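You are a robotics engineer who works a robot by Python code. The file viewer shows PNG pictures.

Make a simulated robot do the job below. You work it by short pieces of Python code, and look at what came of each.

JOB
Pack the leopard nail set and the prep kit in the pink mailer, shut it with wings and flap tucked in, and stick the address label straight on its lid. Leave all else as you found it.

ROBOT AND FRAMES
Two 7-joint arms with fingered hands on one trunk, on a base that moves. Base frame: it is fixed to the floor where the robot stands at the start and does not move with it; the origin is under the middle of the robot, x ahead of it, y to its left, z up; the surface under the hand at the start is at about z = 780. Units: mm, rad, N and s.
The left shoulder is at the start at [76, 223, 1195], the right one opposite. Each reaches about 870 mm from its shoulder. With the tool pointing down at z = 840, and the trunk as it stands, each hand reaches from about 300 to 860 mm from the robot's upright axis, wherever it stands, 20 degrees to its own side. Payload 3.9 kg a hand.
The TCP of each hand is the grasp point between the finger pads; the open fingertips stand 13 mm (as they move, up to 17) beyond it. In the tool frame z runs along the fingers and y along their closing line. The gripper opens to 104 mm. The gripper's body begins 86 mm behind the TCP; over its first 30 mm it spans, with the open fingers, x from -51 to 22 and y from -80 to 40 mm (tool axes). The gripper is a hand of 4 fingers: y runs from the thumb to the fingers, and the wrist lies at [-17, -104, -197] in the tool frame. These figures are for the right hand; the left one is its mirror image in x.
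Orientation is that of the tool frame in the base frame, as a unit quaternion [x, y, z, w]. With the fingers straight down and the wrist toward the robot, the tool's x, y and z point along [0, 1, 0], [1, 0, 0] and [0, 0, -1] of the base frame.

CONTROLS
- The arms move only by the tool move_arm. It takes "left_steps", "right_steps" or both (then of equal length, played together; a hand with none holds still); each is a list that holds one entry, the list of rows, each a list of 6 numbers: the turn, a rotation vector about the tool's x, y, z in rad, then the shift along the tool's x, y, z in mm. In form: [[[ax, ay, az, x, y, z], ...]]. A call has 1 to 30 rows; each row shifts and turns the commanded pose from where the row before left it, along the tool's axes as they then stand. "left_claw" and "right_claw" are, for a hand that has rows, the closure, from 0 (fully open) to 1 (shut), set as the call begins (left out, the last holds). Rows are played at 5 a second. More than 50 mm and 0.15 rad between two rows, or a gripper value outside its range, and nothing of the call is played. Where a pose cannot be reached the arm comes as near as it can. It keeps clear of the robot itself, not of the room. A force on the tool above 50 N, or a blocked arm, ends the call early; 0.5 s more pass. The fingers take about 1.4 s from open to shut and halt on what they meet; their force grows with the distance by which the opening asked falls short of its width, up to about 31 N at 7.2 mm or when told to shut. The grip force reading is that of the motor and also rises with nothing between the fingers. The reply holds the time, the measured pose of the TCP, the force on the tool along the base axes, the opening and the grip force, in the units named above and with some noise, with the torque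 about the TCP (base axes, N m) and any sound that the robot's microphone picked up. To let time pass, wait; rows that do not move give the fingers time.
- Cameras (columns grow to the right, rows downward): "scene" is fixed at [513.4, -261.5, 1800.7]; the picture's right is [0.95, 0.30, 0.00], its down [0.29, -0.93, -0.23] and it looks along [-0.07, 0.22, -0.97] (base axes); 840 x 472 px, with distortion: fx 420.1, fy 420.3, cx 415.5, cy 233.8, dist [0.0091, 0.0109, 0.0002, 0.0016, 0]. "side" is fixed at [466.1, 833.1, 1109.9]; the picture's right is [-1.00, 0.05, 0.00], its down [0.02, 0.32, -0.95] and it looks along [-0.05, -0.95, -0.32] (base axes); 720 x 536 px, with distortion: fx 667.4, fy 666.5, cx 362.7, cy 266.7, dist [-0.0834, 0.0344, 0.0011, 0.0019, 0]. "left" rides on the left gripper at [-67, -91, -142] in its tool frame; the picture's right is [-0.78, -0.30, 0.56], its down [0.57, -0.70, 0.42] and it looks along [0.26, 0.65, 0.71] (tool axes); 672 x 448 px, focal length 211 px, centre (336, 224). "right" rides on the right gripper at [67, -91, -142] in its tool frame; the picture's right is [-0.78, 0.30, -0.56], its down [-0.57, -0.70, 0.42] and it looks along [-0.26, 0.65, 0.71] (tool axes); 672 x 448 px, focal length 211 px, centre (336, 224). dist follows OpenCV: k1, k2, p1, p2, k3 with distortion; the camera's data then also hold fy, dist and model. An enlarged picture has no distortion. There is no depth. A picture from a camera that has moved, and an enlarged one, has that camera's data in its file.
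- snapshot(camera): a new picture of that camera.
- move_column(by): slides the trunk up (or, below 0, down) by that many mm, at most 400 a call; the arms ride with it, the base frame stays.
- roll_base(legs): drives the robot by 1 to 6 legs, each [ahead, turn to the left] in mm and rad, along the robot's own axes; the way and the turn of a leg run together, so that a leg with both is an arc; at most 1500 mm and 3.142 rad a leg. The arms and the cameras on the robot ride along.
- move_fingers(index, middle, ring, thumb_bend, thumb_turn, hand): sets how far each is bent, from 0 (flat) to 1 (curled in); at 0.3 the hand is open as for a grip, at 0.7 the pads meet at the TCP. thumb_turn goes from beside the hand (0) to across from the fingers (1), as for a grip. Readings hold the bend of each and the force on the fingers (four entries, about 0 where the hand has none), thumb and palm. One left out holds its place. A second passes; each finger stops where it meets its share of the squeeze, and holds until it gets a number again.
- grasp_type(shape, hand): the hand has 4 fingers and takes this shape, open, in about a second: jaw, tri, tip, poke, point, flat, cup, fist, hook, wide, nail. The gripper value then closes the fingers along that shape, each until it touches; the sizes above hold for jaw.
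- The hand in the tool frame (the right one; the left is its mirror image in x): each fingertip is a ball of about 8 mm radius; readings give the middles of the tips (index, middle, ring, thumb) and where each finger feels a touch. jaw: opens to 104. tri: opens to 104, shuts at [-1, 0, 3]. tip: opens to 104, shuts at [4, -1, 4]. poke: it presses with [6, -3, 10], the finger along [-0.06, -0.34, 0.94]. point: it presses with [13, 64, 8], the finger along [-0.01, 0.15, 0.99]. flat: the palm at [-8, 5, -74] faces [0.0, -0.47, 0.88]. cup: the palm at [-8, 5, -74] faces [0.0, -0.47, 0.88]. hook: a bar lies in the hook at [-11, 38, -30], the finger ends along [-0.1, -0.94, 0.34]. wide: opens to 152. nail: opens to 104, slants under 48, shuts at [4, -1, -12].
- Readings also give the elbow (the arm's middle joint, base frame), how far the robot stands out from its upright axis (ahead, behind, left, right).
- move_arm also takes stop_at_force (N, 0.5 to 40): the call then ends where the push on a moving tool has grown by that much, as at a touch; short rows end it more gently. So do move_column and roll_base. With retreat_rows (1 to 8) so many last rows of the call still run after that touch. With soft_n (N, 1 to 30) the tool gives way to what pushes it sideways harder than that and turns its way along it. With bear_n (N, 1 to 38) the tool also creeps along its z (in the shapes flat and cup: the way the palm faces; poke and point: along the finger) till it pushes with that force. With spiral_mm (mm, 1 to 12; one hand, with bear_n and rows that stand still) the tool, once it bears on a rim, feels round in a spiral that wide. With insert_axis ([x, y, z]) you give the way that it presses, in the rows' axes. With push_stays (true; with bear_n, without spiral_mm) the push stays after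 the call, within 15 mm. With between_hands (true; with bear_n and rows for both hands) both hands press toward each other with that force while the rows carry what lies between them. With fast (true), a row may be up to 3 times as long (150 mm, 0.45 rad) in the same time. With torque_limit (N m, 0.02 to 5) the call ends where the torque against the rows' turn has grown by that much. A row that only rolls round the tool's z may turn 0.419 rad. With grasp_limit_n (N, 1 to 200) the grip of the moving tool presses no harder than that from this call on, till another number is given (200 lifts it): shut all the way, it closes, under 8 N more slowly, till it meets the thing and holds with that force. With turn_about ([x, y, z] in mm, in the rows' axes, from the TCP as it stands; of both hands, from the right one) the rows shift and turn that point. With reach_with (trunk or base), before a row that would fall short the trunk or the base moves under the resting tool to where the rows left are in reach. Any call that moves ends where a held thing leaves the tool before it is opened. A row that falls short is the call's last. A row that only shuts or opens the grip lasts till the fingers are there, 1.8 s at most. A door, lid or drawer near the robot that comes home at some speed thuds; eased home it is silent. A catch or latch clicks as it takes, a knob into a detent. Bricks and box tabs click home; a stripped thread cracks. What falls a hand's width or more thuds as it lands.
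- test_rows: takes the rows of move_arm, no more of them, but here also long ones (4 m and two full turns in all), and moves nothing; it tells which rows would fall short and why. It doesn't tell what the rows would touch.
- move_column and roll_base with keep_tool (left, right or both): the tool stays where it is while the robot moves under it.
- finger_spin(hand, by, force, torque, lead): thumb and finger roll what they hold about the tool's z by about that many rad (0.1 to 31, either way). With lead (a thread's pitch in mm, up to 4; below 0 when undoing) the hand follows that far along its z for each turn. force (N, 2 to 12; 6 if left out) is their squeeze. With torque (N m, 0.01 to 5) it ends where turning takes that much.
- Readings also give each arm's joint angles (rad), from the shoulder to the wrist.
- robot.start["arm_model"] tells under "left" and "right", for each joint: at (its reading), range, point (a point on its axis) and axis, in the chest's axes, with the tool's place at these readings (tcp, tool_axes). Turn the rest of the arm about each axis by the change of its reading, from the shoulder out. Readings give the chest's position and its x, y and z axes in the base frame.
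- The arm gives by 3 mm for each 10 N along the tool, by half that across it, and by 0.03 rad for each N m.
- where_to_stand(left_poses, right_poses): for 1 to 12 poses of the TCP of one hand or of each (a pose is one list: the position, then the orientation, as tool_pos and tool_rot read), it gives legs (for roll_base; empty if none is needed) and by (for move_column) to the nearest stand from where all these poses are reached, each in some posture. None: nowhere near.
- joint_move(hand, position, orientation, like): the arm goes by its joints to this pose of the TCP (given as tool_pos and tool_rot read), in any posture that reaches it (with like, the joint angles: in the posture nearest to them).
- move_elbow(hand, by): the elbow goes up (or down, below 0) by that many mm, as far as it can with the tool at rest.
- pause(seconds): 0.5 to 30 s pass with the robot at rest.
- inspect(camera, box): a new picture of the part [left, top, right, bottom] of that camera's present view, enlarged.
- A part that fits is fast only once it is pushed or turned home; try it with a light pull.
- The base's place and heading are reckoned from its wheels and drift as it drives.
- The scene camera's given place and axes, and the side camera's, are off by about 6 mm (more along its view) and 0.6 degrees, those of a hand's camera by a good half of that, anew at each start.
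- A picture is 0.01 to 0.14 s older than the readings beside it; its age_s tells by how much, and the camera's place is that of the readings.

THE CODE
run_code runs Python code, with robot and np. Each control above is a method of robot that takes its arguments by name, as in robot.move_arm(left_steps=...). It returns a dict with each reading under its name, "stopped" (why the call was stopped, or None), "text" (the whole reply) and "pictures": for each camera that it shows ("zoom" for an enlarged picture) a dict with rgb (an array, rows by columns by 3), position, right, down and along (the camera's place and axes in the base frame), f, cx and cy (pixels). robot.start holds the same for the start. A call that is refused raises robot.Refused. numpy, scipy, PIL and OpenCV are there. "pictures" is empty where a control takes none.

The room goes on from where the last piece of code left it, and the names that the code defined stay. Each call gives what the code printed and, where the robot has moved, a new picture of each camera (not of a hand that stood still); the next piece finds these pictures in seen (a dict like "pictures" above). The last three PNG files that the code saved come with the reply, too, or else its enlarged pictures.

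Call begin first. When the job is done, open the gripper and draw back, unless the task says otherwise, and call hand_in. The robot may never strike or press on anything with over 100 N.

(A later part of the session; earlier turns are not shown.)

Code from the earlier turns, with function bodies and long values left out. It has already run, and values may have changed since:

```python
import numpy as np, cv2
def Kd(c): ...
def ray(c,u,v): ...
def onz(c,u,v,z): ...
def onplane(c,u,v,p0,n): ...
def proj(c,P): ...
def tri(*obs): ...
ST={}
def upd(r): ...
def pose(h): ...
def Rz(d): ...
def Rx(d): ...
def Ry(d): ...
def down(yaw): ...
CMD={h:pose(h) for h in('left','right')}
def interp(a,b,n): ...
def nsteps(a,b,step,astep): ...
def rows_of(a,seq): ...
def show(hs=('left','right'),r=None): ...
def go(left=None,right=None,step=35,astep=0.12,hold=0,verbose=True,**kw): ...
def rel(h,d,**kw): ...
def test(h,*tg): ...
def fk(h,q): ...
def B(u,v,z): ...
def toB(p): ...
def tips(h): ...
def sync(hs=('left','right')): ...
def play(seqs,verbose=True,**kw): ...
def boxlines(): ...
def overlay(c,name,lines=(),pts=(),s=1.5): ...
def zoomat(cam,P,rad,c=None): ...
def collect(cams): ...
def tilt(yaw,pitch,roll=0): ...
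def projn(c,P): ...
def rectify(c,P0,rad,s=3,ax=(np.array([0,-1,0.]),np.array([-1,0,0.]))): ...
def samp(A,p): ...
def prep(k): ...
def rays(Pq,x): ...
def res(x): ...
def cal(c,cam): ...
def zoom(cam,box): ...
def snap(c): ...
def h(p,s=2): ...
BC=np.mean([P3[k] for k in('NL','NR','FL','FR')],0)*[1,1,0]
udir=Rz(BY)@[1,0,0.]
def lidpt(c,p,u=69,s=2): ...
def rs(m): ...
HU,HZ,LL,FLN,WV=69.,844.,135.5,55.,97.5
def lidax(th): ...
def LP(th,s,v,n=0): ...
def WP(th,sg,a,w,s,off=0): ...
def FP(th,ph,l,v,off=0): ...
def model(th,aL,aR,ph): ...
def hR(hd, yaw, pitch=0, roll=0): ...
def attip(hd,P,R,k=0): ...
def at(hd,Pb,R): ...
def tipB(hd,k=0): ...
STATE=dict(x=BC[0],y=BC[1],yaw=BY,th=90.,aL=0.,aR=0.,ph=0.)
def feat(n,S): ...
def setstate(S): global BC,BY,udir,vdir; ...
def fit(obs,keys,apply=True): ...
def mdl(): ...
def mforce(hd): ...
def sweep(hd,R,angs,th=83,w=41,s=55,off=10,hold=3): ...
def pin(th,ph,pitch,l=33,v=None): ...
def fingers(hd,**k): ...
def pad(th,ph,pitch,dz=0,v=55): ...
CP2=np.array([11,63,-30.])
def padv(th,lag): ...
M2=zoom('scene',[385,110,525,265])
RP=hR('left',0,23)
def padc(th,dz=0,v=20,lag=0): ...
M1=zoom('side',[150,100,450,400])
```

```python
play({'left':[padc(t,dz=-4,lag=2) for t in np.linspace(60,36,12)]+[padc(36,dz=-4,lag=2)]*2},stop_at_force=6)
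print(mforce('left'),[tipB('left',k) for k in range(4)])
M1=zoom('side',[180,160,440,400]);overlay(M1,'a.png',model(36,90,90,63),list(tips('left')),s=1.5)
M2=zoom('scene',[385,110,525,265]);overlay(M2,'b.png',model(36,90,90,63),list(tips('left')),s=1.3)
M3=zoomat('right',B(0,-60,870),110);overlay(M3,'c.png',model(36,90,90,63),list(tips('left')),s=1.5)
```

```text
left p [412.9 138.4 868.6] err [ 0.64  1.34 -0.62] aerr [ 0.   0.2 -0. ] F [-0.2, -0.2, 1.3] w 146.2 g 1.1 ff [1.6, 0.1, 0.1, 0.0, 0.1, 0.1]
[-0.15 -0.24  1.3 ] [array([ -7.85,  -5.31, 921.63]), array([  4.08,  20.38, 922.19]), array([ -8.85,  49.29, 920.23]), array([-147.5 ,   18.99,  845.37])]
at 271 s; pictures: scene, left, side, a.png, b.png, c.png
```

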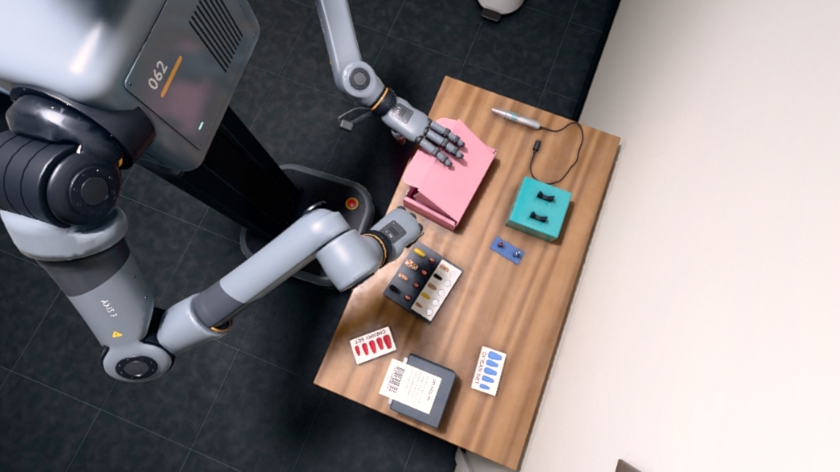

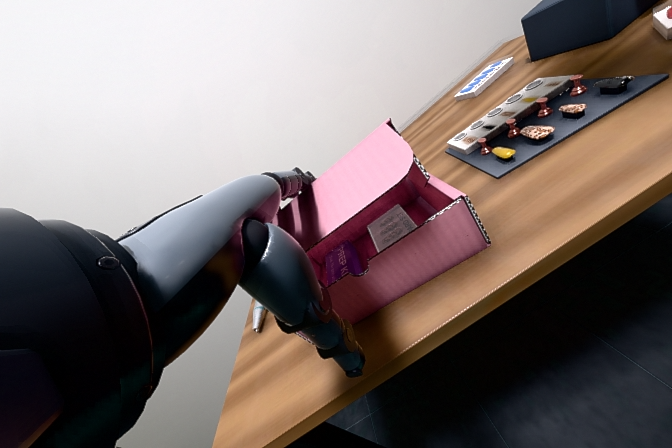

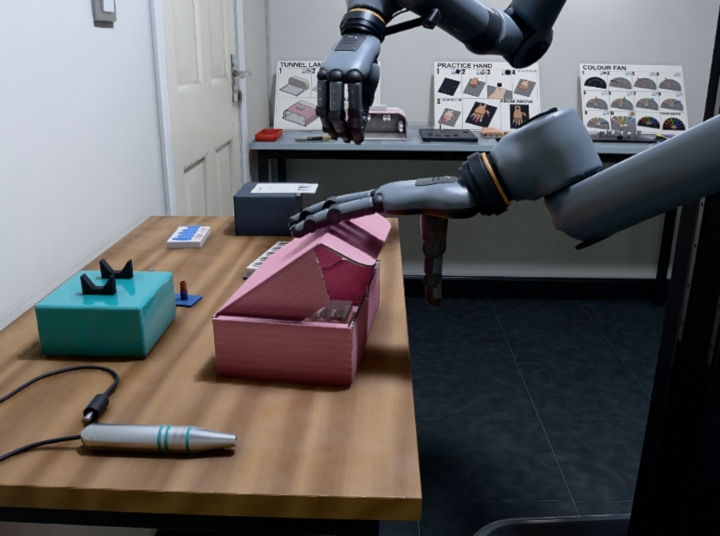

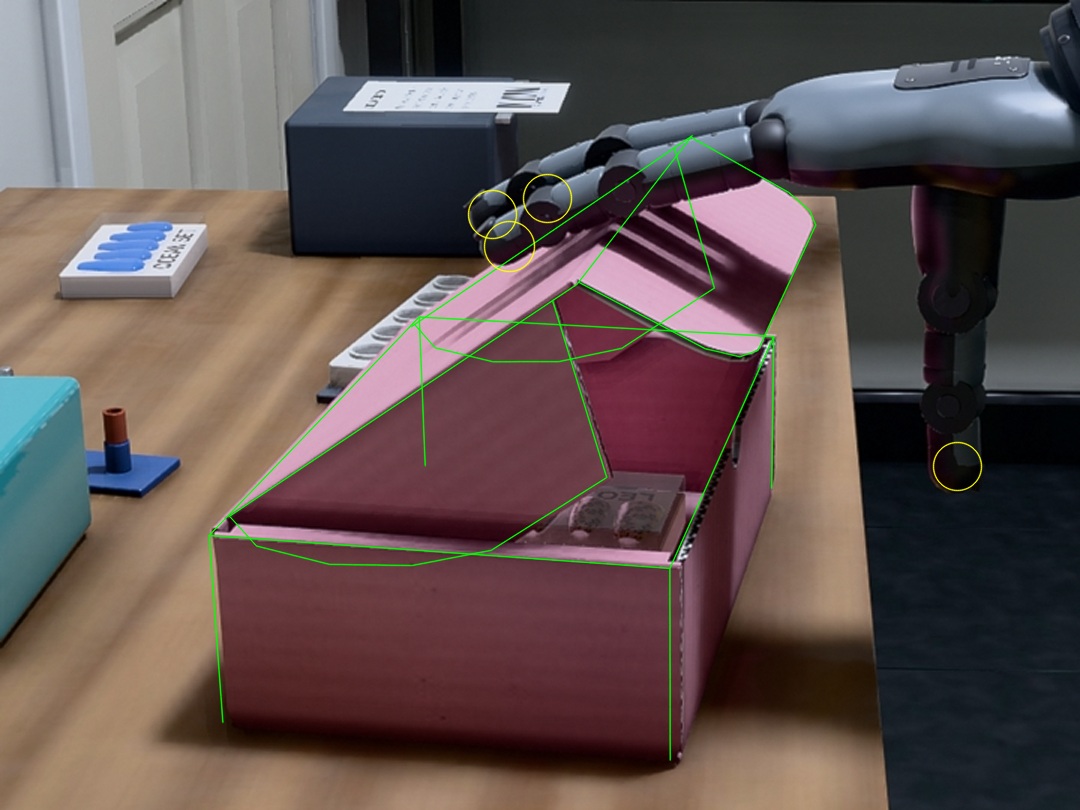

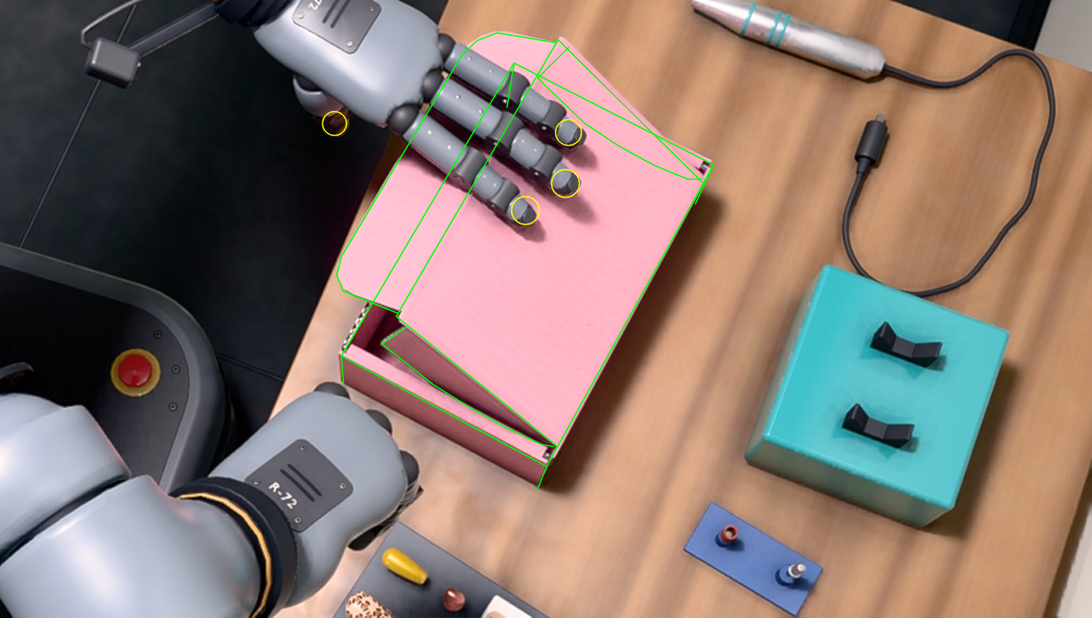

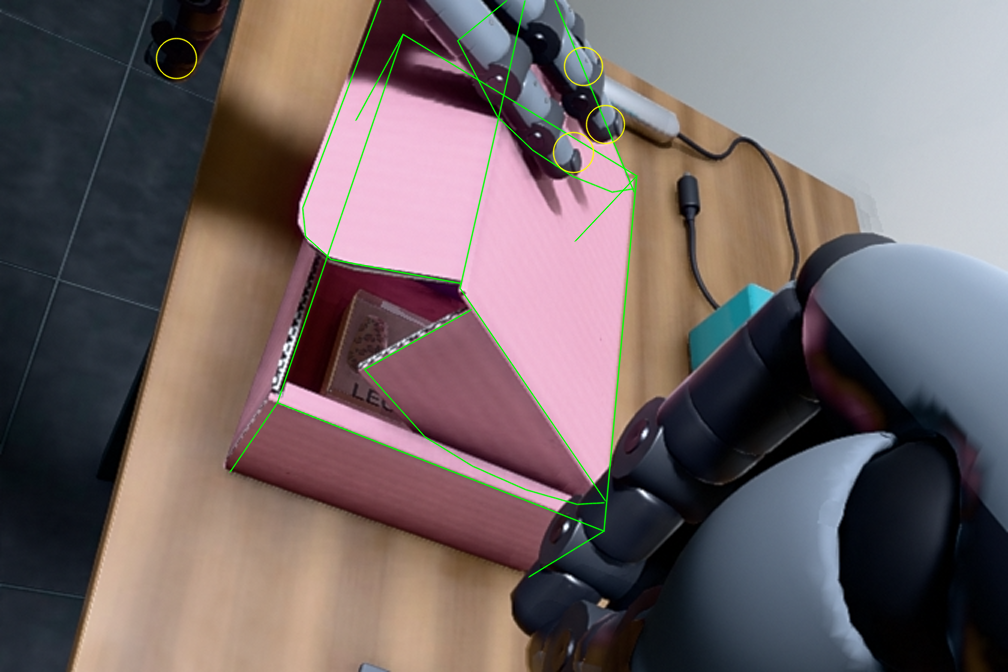

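```python
fit([(M1,1.5,{'FL':(212,534),'NLb':(679,764),'NL':(681,567),'lidTL':(578,283),'NR':(776,337),'wLtip':(610,478)}),(M2,1.3,{'NR':(341,355),'FL':(711,163),'lidTR':(399,317),'lidTL':(559,39)}),(M3,1.5,{'NR':(274,404),'NRb':(226,468),'lidTR':(461,289),'wRtip':(361,367)})],['x','y','yaw','th'])
sync(['right'])
RB=hR('right',88)
test('right',(B(100,-150,990),RB),(B(105,5,950),RB),(B(100,5,828),RB))
go(right=(B(100,-170,990),RB))
go(right=(B(108,5,950),RB))
go(right=(B(103,5,828),RB),step=20,stop_at_force=4)
print([tipB('right',k) for k in range(4)])
M1=zoom('side',[130,160,390,400]);overlay(M1,'a.png',mdl(),list(tips('right')),s=1.5)
```

```text
{'x': np.float64(492.3), 'y': np.float64(110.5), 'yaw': np.float64(-12.1), 'th': np.float64(36.4)} res 2.1
every row is in reach
right fingertips at the last pose, as now bent (base frame): [[585.0, 99.0, 824.0], [602.0, 94.0, 825.0], [621.0, 90.0, 828.0], [590.0, 89.0, 826.0]]
right p [556.3 -77.7 990.2] err [ 1.94 -0.96  0.2 ] aerr [-0.2  0.  -0. ] F [0.4, -0.6, 0.0] w 0.0 g 11.7 ff [0.0, 0.0, 0.0, 0.0, 0.1, 0.0]
right p [598.6  93.8 949.4] err [-0.3   1.11 -0.6 ] aerr [-0.3  0.  -0. ] F [-0.3, 0.2, 0.8] w 0.0 g 11.8 ff [0.0, 0.1, 0.1, 0.1, 0.0, 0.1]
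right p [595.3  92.4 827.3] err [ 1.29 -1.34 -0.7 ] aerr [-0.2  0.  -0. ] F [-0.3, 0.0, -0.4] w 0.0 g 12.0 ff [0.1, 0.0, 0.0, 0.1, 0.0, 0.1]
[array([ 97.8 ,   8.28, 822.18]), array([116.64,   6.32, 823.99]), array([134.78,   7.19, 827.4 ]), array([105.37,  -0.88, 826.12])]
at 282 s; pictures: scene, right, left, side, a.png
```

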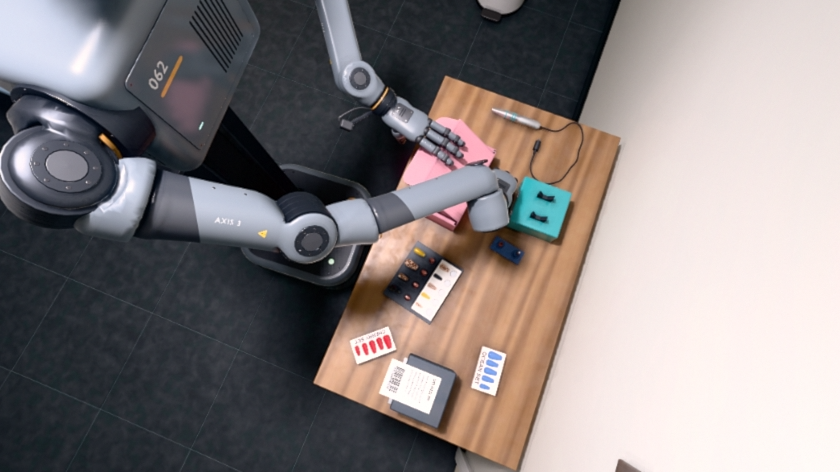

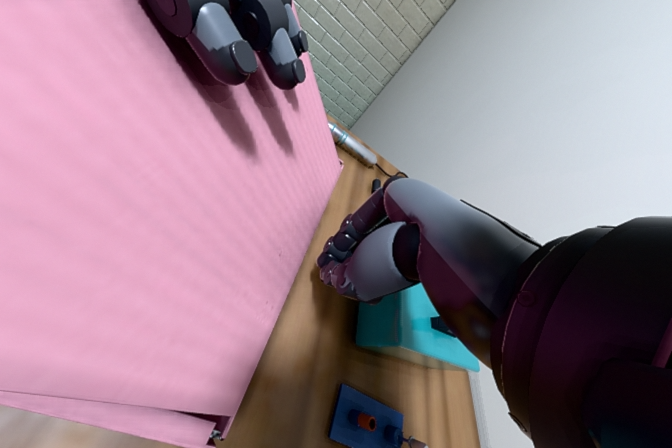

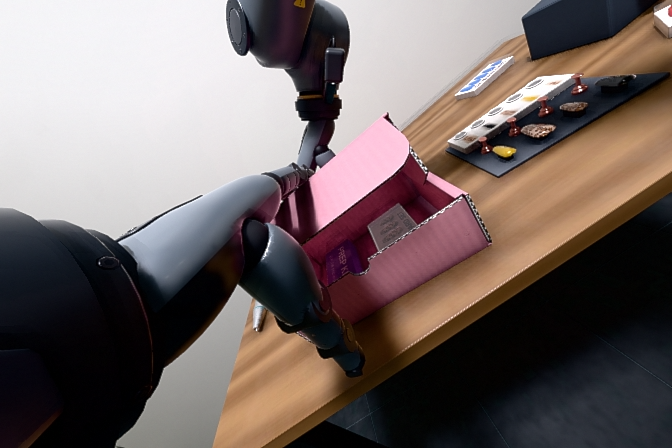

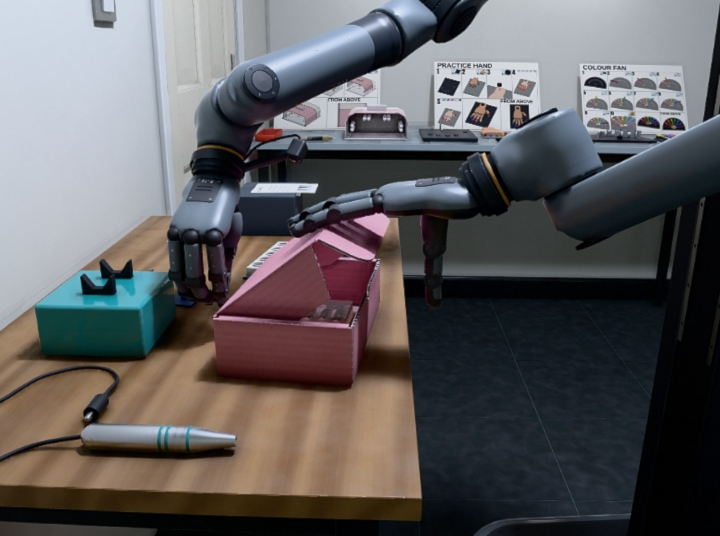

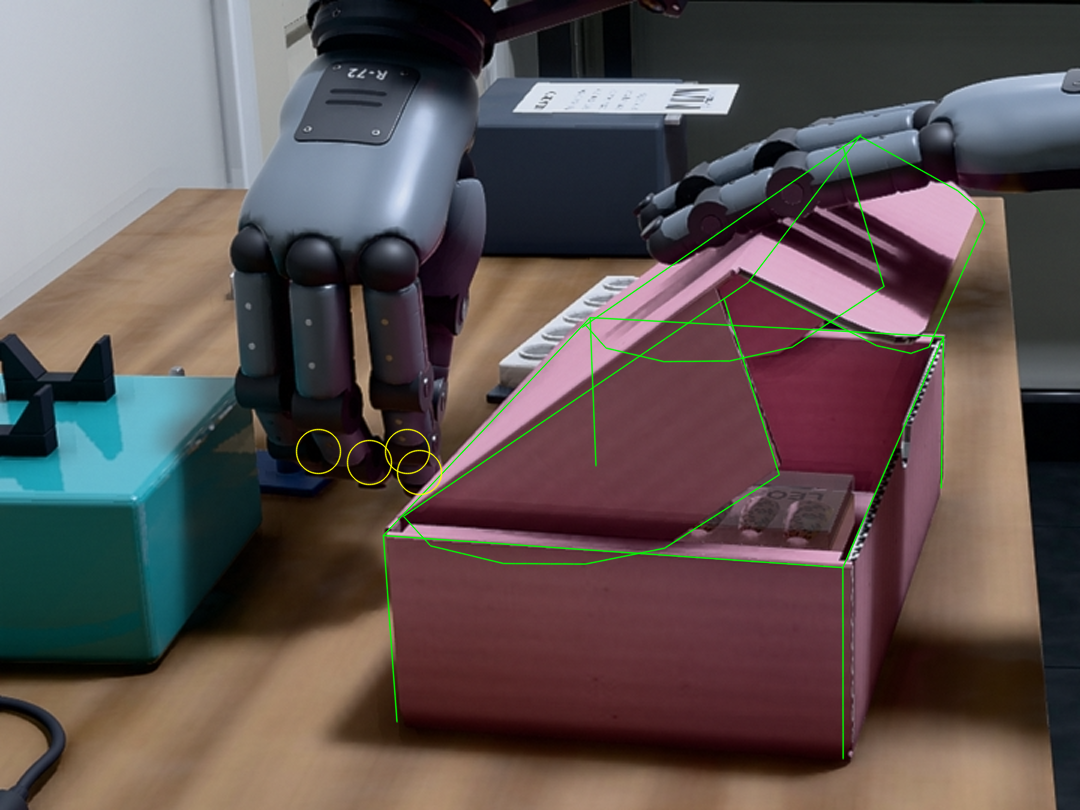

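```python
go(right=(B(86,12,826),RB),step=4)
sync(['left'])
def ltool(k): return np.array(ST['left_fingertips'][k])
def place_tip(target,pitch,tool,v=20,**kw):
    R=hR('left',0,pitch);t=np.array([0,tool[1],tool[2]]);tb=np.array(target,float);tb[1]=v
    return go(left=(B(*tb)-R@t,R),**kw)
tgt=LP(36,110,0,-11.5)
print(tgt,[tipB('left',k) for k in range(3)])
for b,pitch in((0.12,23),(0.2,25),(0.28,28),(0.35,31)):
    upd(robot.move_fingers(index=b,middle=b,ring=b,hand='left'))
    f=np.array(ST['left_fingertips'][:3]);print(b,ST['left_bend'],f[:,1:].round(0).tolist(),[tipB('left',k).round(0).tolist() for k in range(3)],ST['left_finger forces'])
    place_tip(tgt,pitch,f[1],step=4,astep=0.02,hold=1)
M1=zoom('side',[180,160,440,400]);overlay(M1,'a.png',mdl(),list(tips('left')),s=1.5)
```

```text
right p [579.3 103.9 826.7] err [ 0.45 -0.25  0.7 ] aerr [-0.2  0.  -0. ] F [1.6, -0.6, 0.7] w 0.0 g 12.0 ff [1.1, 0.0, 0.1, 0.0, 0.0, 0.0]
[-13.23   0.   917.96] [array([ -7.55,  -6.33, 925.08]), array([  3.35,  19.63, 921.59]), array([ -7.37,  47.17, 921.28])]
0.12 [0.12, 0.12, 0.15, 0.23, 1.0] [[83.0, -11.0], [90.0, -6.0], [80.0, -9.0]] [[-13.0, -6.0, 910.0], [-5.0, 21.0, 908.0], [-15.0, 46.0, 907.0]] [0.4, 0.0, 0.4, 0.0, 0.1, 0.0]
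left p [407.4 146.9 877.9] err [ 2.07 -2.67  0.62] aerr [ 0.2 -0.4 -0.3] F [0.7, -0.4, 0.5] w 137.1 g 0.3 ff [0.9, 0.1, 0.1, 0.0, 0.0, 0.1]
0.2 [0.22, 0.2, 0.2, 0.19, 1.0] [[69.0, -2.0], [76.0, 0.0], [74.0, -6.0]] [[-28.0, 4.0, 907.0], [-20.0, 28.0, 908.0], [-25.0, 53.0, 913.0]] [1.3, 0.0, 0.0, 0.0, 0.1, 0.0]
left p [418.6 146.7 887.3] err [ 2.52 -0.56  1.28] aerr [ 0.3  0.2 -0.2] F [0.2, -0.4, 0.9] w 121.8 g 0.4 ff [0.7, 0.0, 0.1, 0.0, 0.0, 0.0]
0.28 [0.32, 0.28, 0.28, 0.2, 1.0] [[56.0, 4.0], [63.0, 3.0], [64.0, -1.0]] [[-27.0, 7.0, 908.0], [-21.0, 31.0, 911.0], [-22.0, 54.0, 915.0]] [1.3, 0.0, 0.0, 0.0, 0.1, 0.0]
left p [430.7 144.5 892.1] err [ 2.74 -0.21  0.84] aerr [ 0.   0.1 -0.3] F [0.0, 1.0, 0.6] w 109.0 g 0.5 ff [0.7, 0.0, 0.0, 0.0, 0.1, 0.0]
0.35 [0.35, 0.35, 0.35, 0.18, 1.0] [[53.0, 5.0], [53.0, 5.0], [55.0, 0.0]] [[-19.0, 8.0, 913.0], [-18.0, 31.0, 912.0], [-19.0, 54.0, 917.0]] [0.2, 0.4, 0.0, 0.1, 0.0, 0.0]
left p [438.2 141.9 896.7] err [ 1.58 -0.95  1.25] aerr [ 0.1  0.  -0.2] F [0.7, 0.4, -0.3] w 106.7 g 0.4 ff [0.3, 0.0, 0.1, 0.1, 0.1, 0.0]
at 294 s; pictures: scene, right, left, side, a.png
```

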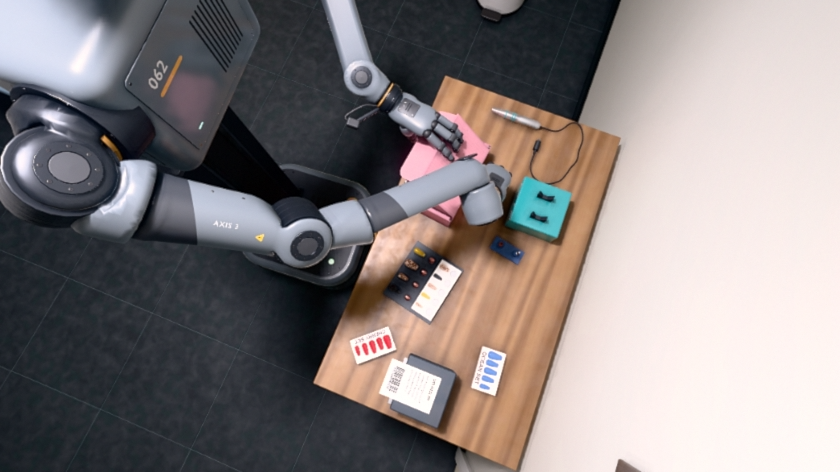

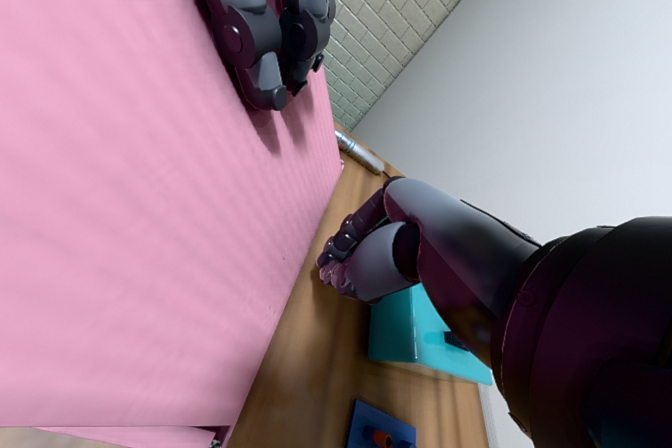

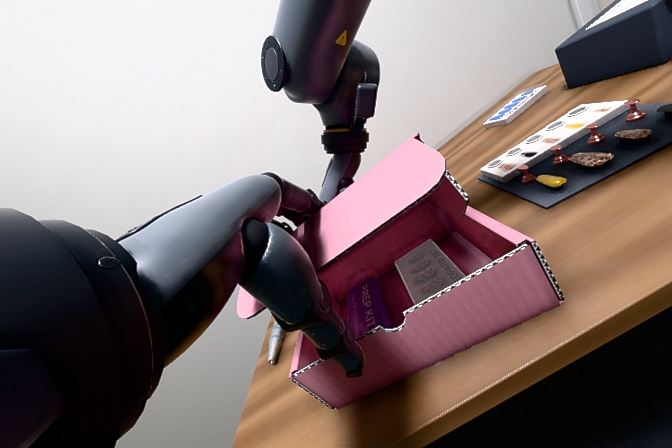

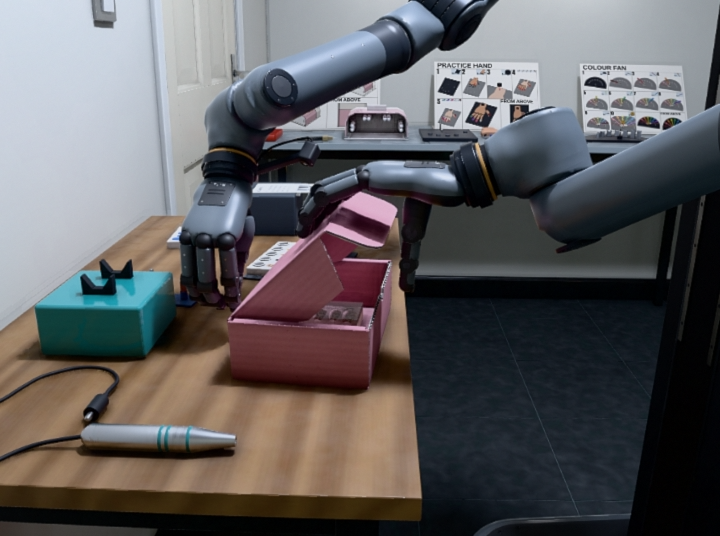

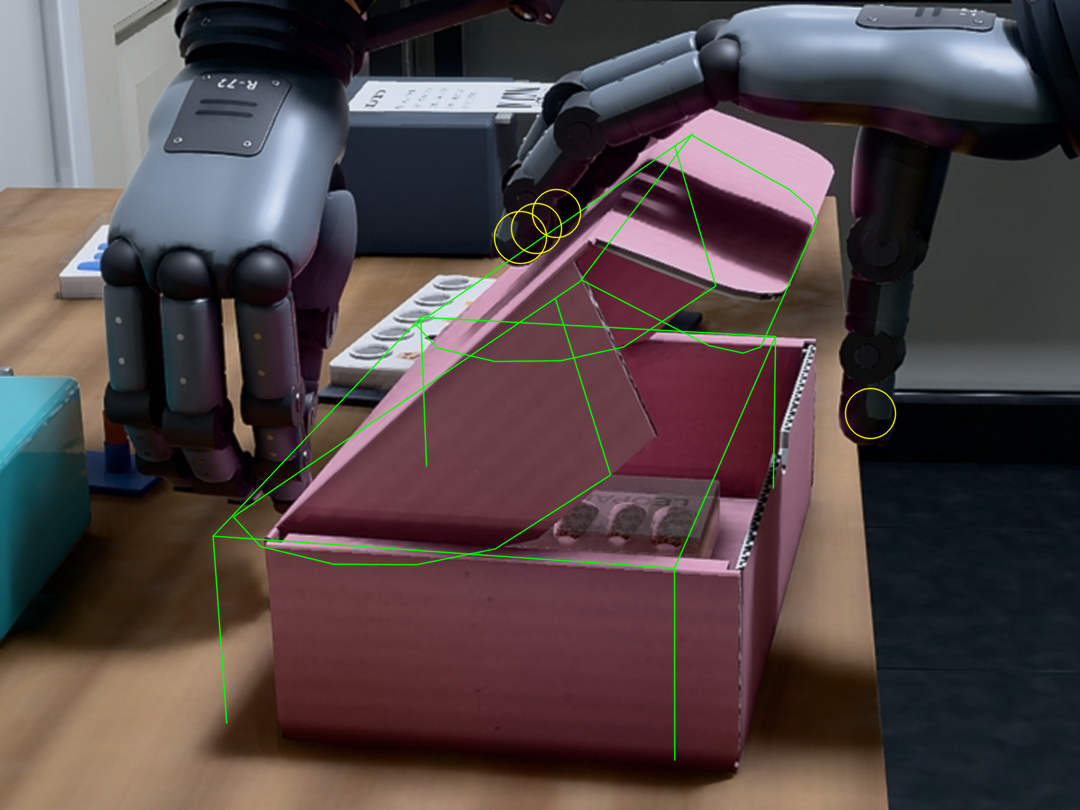

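```python
M2=zoom('left',[220,110,580,430]);overlay(M2,'b.png',mdl(),list(tips('left')),s=1.5)
M3=zoom('scene',[375,100,515,255]);overlay(M3,'c.png',mdl(),list(tips('left')),s=1.3)
```

```text
at 294 s; pictures: b.png, c.png
```

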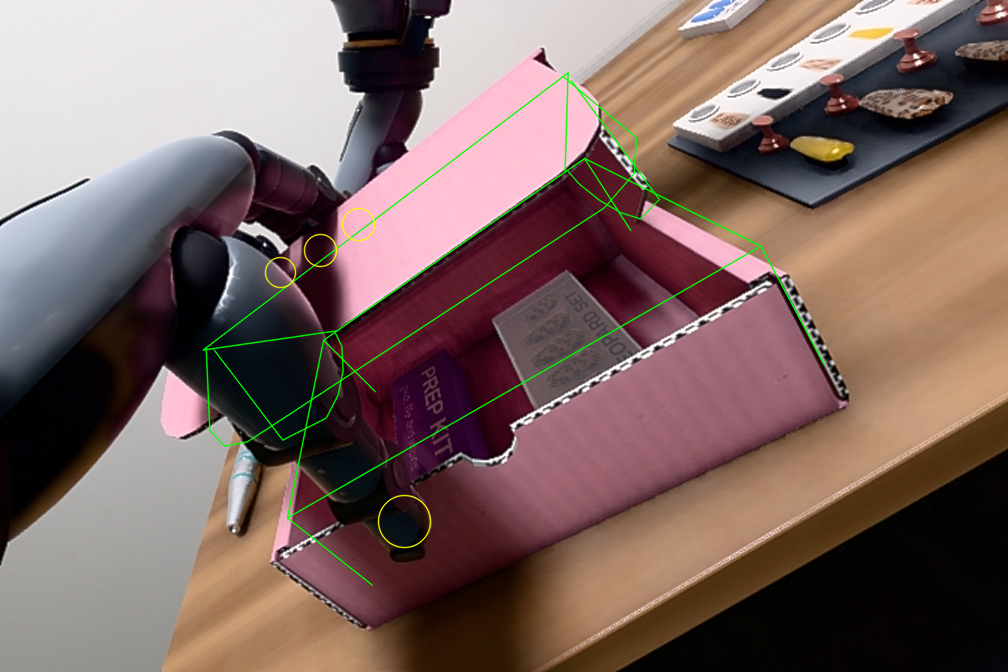

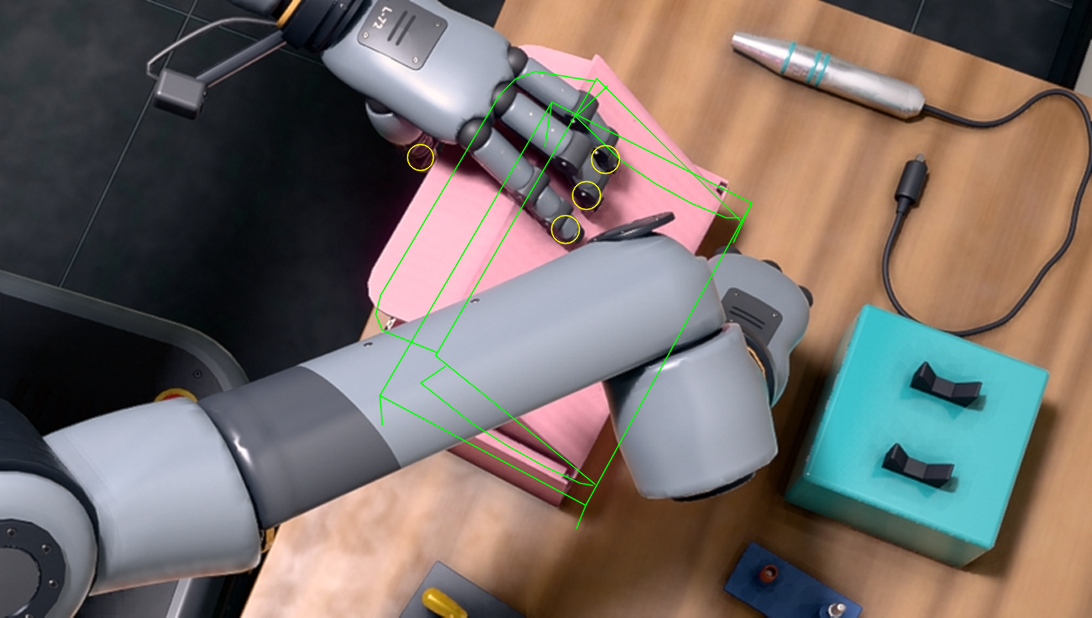

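```python
fit([(M1,1.5,{'FL':(266,541),'NLb':(738,770),'NL':(741,572),'lidTL':(593,240),'NR':(816,342),'wLtip':(655,437)}),(M3,1.3,{'FL':(727,183),'FRb':(559,505),'lidTL':(598,56)}),(M2,1.5,{'NR':(788,272),'NRb':(848,403),'NL':(273,562),'NLb':(368,629),'lidTR':(541,48)})],['x','y','yaw','th'])
print('NR',B(-70,-110,780),[tipB('right',k) for k in range(4)],[tipB('left',k) for k in range(4)])
RB=hR('right',88)
go(right=(B(87,8,826),RB),step=4)
f=np.array(ST['left_fingertips'])
VT=8
def jawpose(th,pitch,s=110,n=-10.5):
    R=hR('left',0,pitch);t=np.array([0,53.,5]);tb=LP(th,s,VT,n);return (B(*tb)-R@t,R)
th0=STATE['th']
play({'left':[jawpose(th0,p) for p in np.linspace(30,5,8)]+[jawpose(t,p) for t,p in zip(np.linspace(th0,37,6),np.linspace(5,-3,6))]+[jawpose(37,-3)]*2})
M1=zoom('side',[180,160,440,400]);overlay(M1,'a.png',model(37,90,90,63),list(tips('left')),s=1.5)
```

```text
{'x': np.float64(476.6), 'y': np.float64(118.7), 'yaw': np.float64(-11.4), 'th': np.float64(44.2)} res 3.0
NR [386.19  24.75 780.  ] [array([ 96.72,  10.47, 821.58]), array([115.54,   8.29, 823.39]), array([133.69,   8.96, 826.8 ]), array([104.2 ,   1.23, 825.52])] [array([  4.46,   1.95, 919.9 ]), array([  5.69,  25.63, 921.05]), array([  5.2 ,  48.84, 924.67]), array([-101.24,   24.64,  864.81])]
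right p [563.6 107.9 826.5] err [ 0.11 -1.35  0.5 ] aerr [-0.1 -0.1 -0.2] F [0.6, -0.2, 0.1] w 0.0 g 11.7 ff [0.7, 0.0, 0.0, 0.0, 0.0, 0.0]
left p [414.8 139.3 926.9] err [ 0.48 -0.15  0.55] aerr [ 0.1 -0.4 -0.3] F [0.5, 0.7, 0.5] w 111.0 g 0.0 ff [0.0, 0.5, 0.0, 0.0, 0.0, 0.0]
at 299 s; pictures: scene, right, left, side, a.png
```

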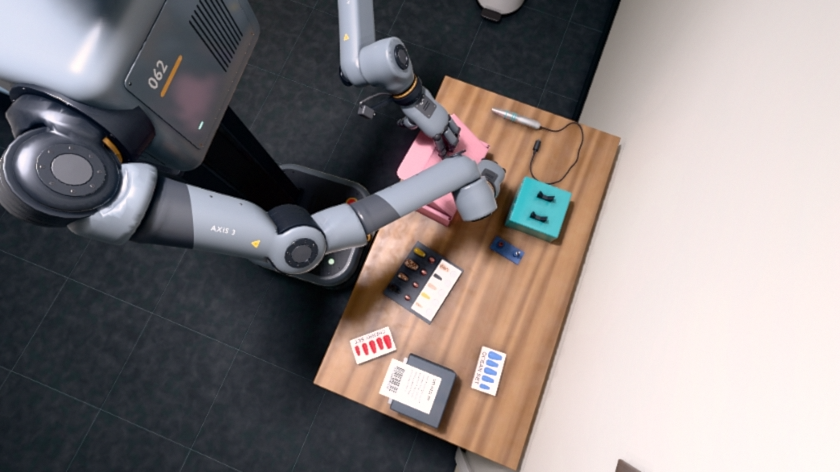

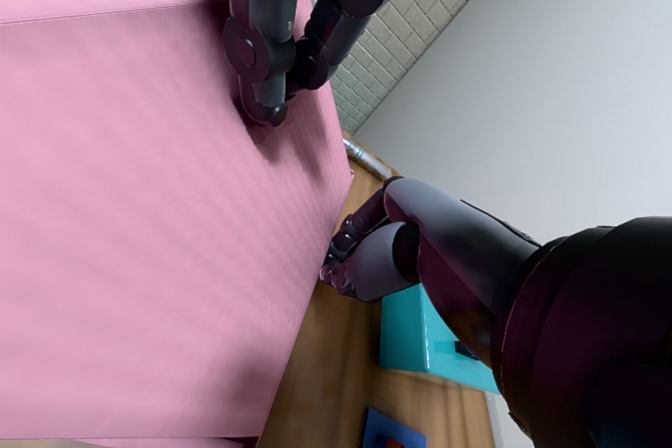

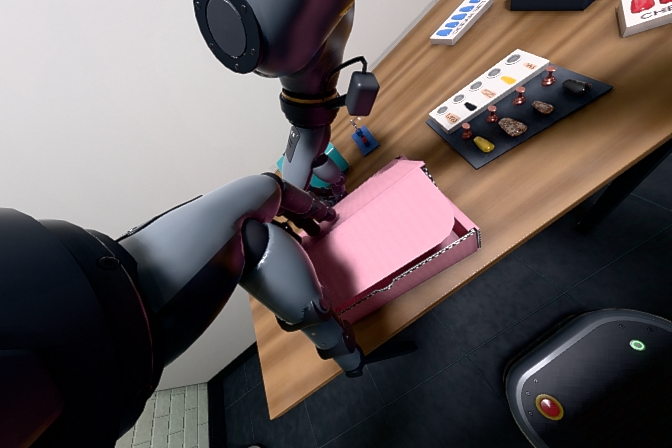

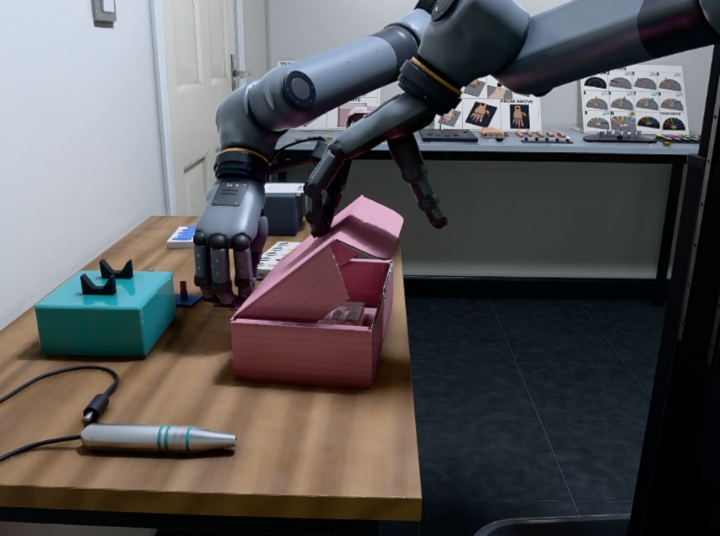

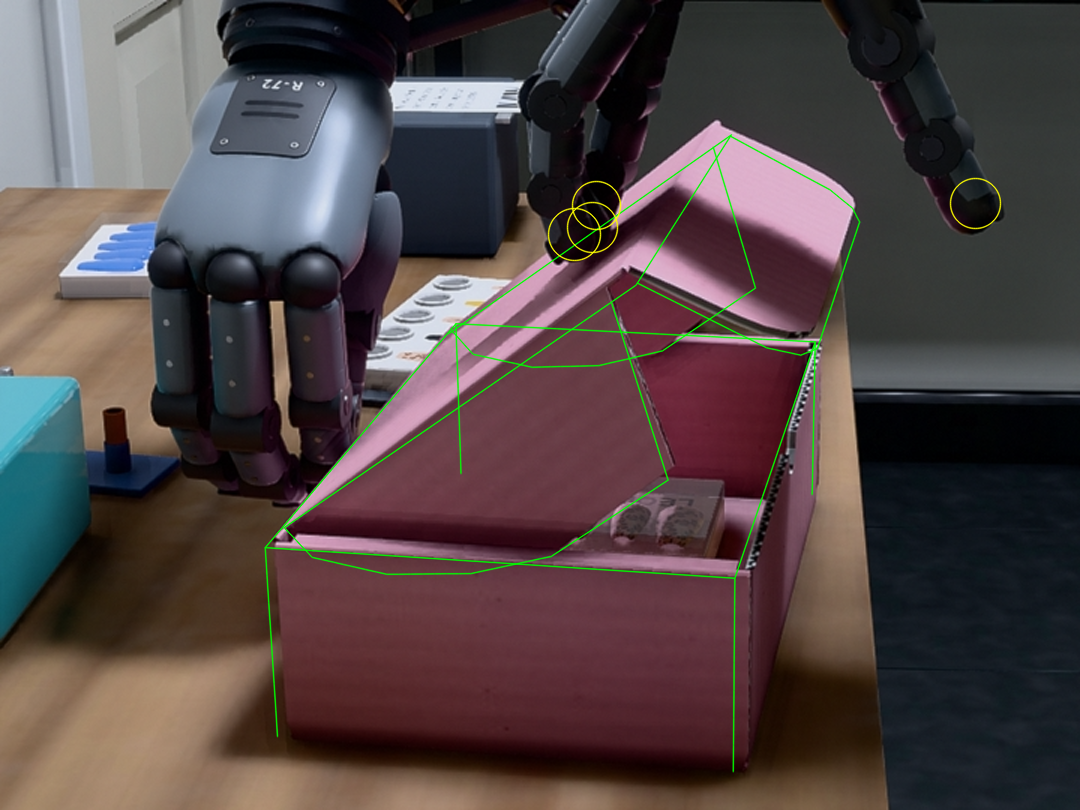

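```python
c=BC-2.5*udir;setstate(dict(x=c[0],y=c[1]-1,th=39))
go(left=jawpose(37,-3),step=3)
fingers('left',thumb_bend=0.5)
fingers('left',thumb_bend=0.62)
print([tipB('left',k) for k in range(4)],ST['left_finger forces'])
play({'left':[jawpose(37,p) for p in np.linspace(-2,17,10)]+[jawpose(37,17)]*2},stop_at_force=8)
print([tipB('left',k) for k in range(4)])
M1=zoom('side',[180,160,440,400]);overlay(M1,'a.png',model(37,90,90,82),list(tips('left')),s=1.5)
```

```text
left p [413.7 139.2 926.9] err [1.83 0.25 0.55] aerr [ 0.1 -0.4 -0.3] F [0.4, -0.4, -0.5] w 110.2 g 0.3 ff [0.0, 0.5, 0.0, 0.0, 0.0, 0.0]
left [0.35, 0.35, 0.35, 0.47, 1.0] [[-12.1, 54.0, 3.5], [11.1, 53.7, 4.0], [34.5, 54.6, 0.2], [5.3, -33.8, 2.6]]
left [0.35, 0.35, 0.35, 0.49, 1.0] [[-12.1, 52.6, 4.0], [11.1, 53.7, 4.0], [34.5, 54.6, 0.2], [1.9, -19.5, 2.8]]
[array([-11.34,  -3.73, 920.44]), array([-10.14,  19.46, 920.48]), array([ -8.96,  42.84, 924.33]), array([-83.25,  10.57, 925.01])] [0.1, 0.0, 0.0, 0.0, 0.3, 0.0]
left p [413.5 137.3 908.8] err [ 1.12 -1.54  0.93] aerr [ 0.1  0.1 -0.4] F [-0.3, -0.1, 0.1] w 58.7 g 0.7 ff [0.1, 0.0, 0.0, 0.1, 1.4, 0.1]
[array([-11.86,  -5.81, 920.18]), array([-10.63,  17.38, 920.55]), array([-10.69,  40.78, 924.49]), array([-81.11,   8.76, 900.48])]
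at 309 s; pictures: scene, left, side, a.png
```

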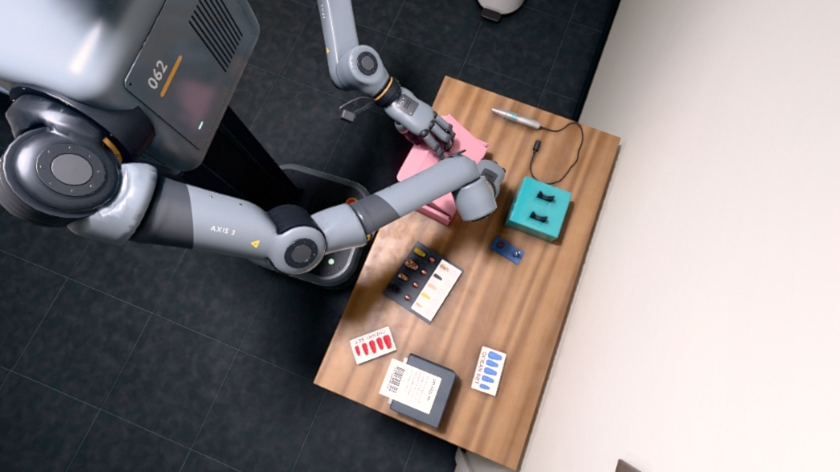

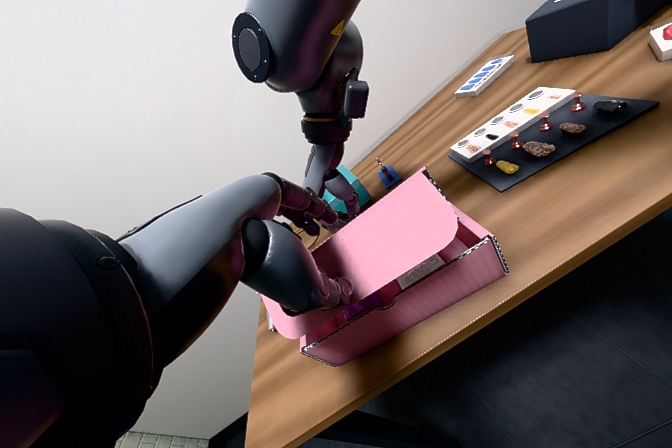

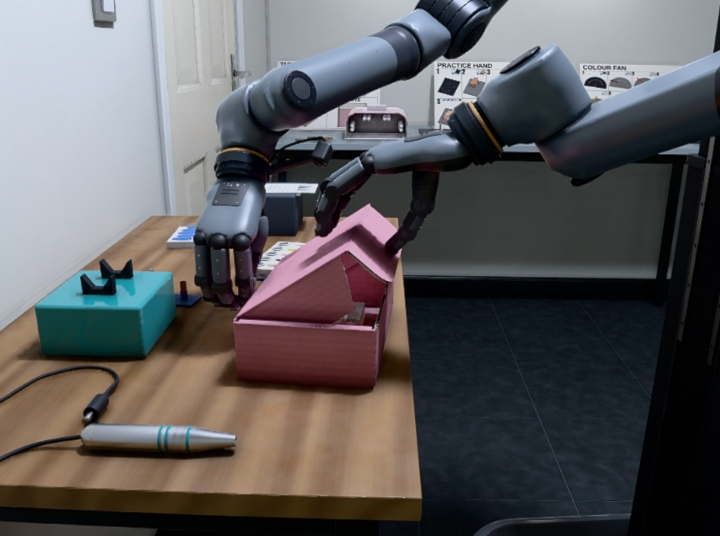

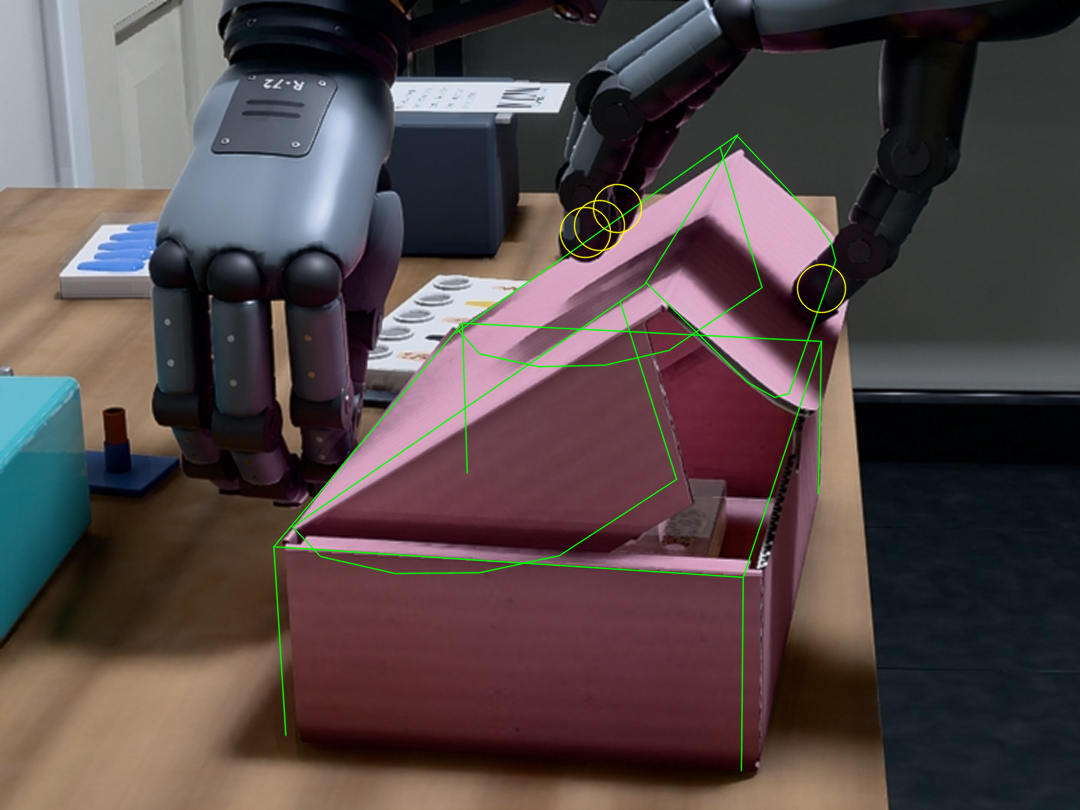

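```python
fingers('left',thumb_bend=0.68)
print([tipB('left',k) for k in range(4)],ST['left_finger forces'],ST['right_finger forces'])
go(left=jawpose(35,21),step=3,astep=0.02,hold=1)
fingers('left',thumb_bend=0.74)
print([tipB('left',k) for k in range(4)],ST['left_finger forces'],ST['right_finger forces'])
M1=zoom('side',[220,180,420,400]);overlay(M1,'a.png',model(35,90,90,103),list(tips('left')),s=1.5)
M2=zoom('left',[250,140,530,380]);overlay(M2,'b.png',model(35,90,90,103),list(tips('left')),s=1.5)
```

```text
left [0.35, 0.35, 0.35, 0.49, 1.0] [[-12.1, 52.6, 4.0], [11.1, 53.7, 4.0], [34.5, 54.6, 0.2], [2.1, -20.2, 2.9]]
[array([-11.5 ,  -5.63, 920.23]), array([-10.27,  17.56, 920.63]), array([-10.35,  40.94, 924.61]), array([-81.36,   9.16, 900.16])] [0.0, 0.0, 0.1, 0.0, 0.8, 0.1] [0.0, 0.1, 0.0, 0.0, 0.0, 0.0]
left p [411.5 139.1 901.9] err [ 0.77 -0.08  0.53] aerr [ 0.4  0.1 -0.1] F [0.6, 0.0, -0.5] w 60.6 g 0.2 ff [0.1, 0.0, 0.0, 0.0, 0.8, 0.0]
left [0.35, 0.35, 0.35, 0.48, 1.0] [[-12.1, 52.6, 4.0], [11.1, 53.7, 4.0], [34.5, 54.6, 0.2], [1.5, -20.2, 3.1]]
[array([-15.12,  -4.42, 916.99]), array([-14.02,  18.77, 917.54]), array([-14.45,  42.15, 921.58]), array([-83.44,   9.59, 892.03])] [0.0, 0.1, 0.1, 0.0, 1.4, 0.0] [0.2, 0.0, 0.0, 0.0, 0.1, 0.1]
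at 314 s; pictures: scene, left, side, a.png, b.png
```

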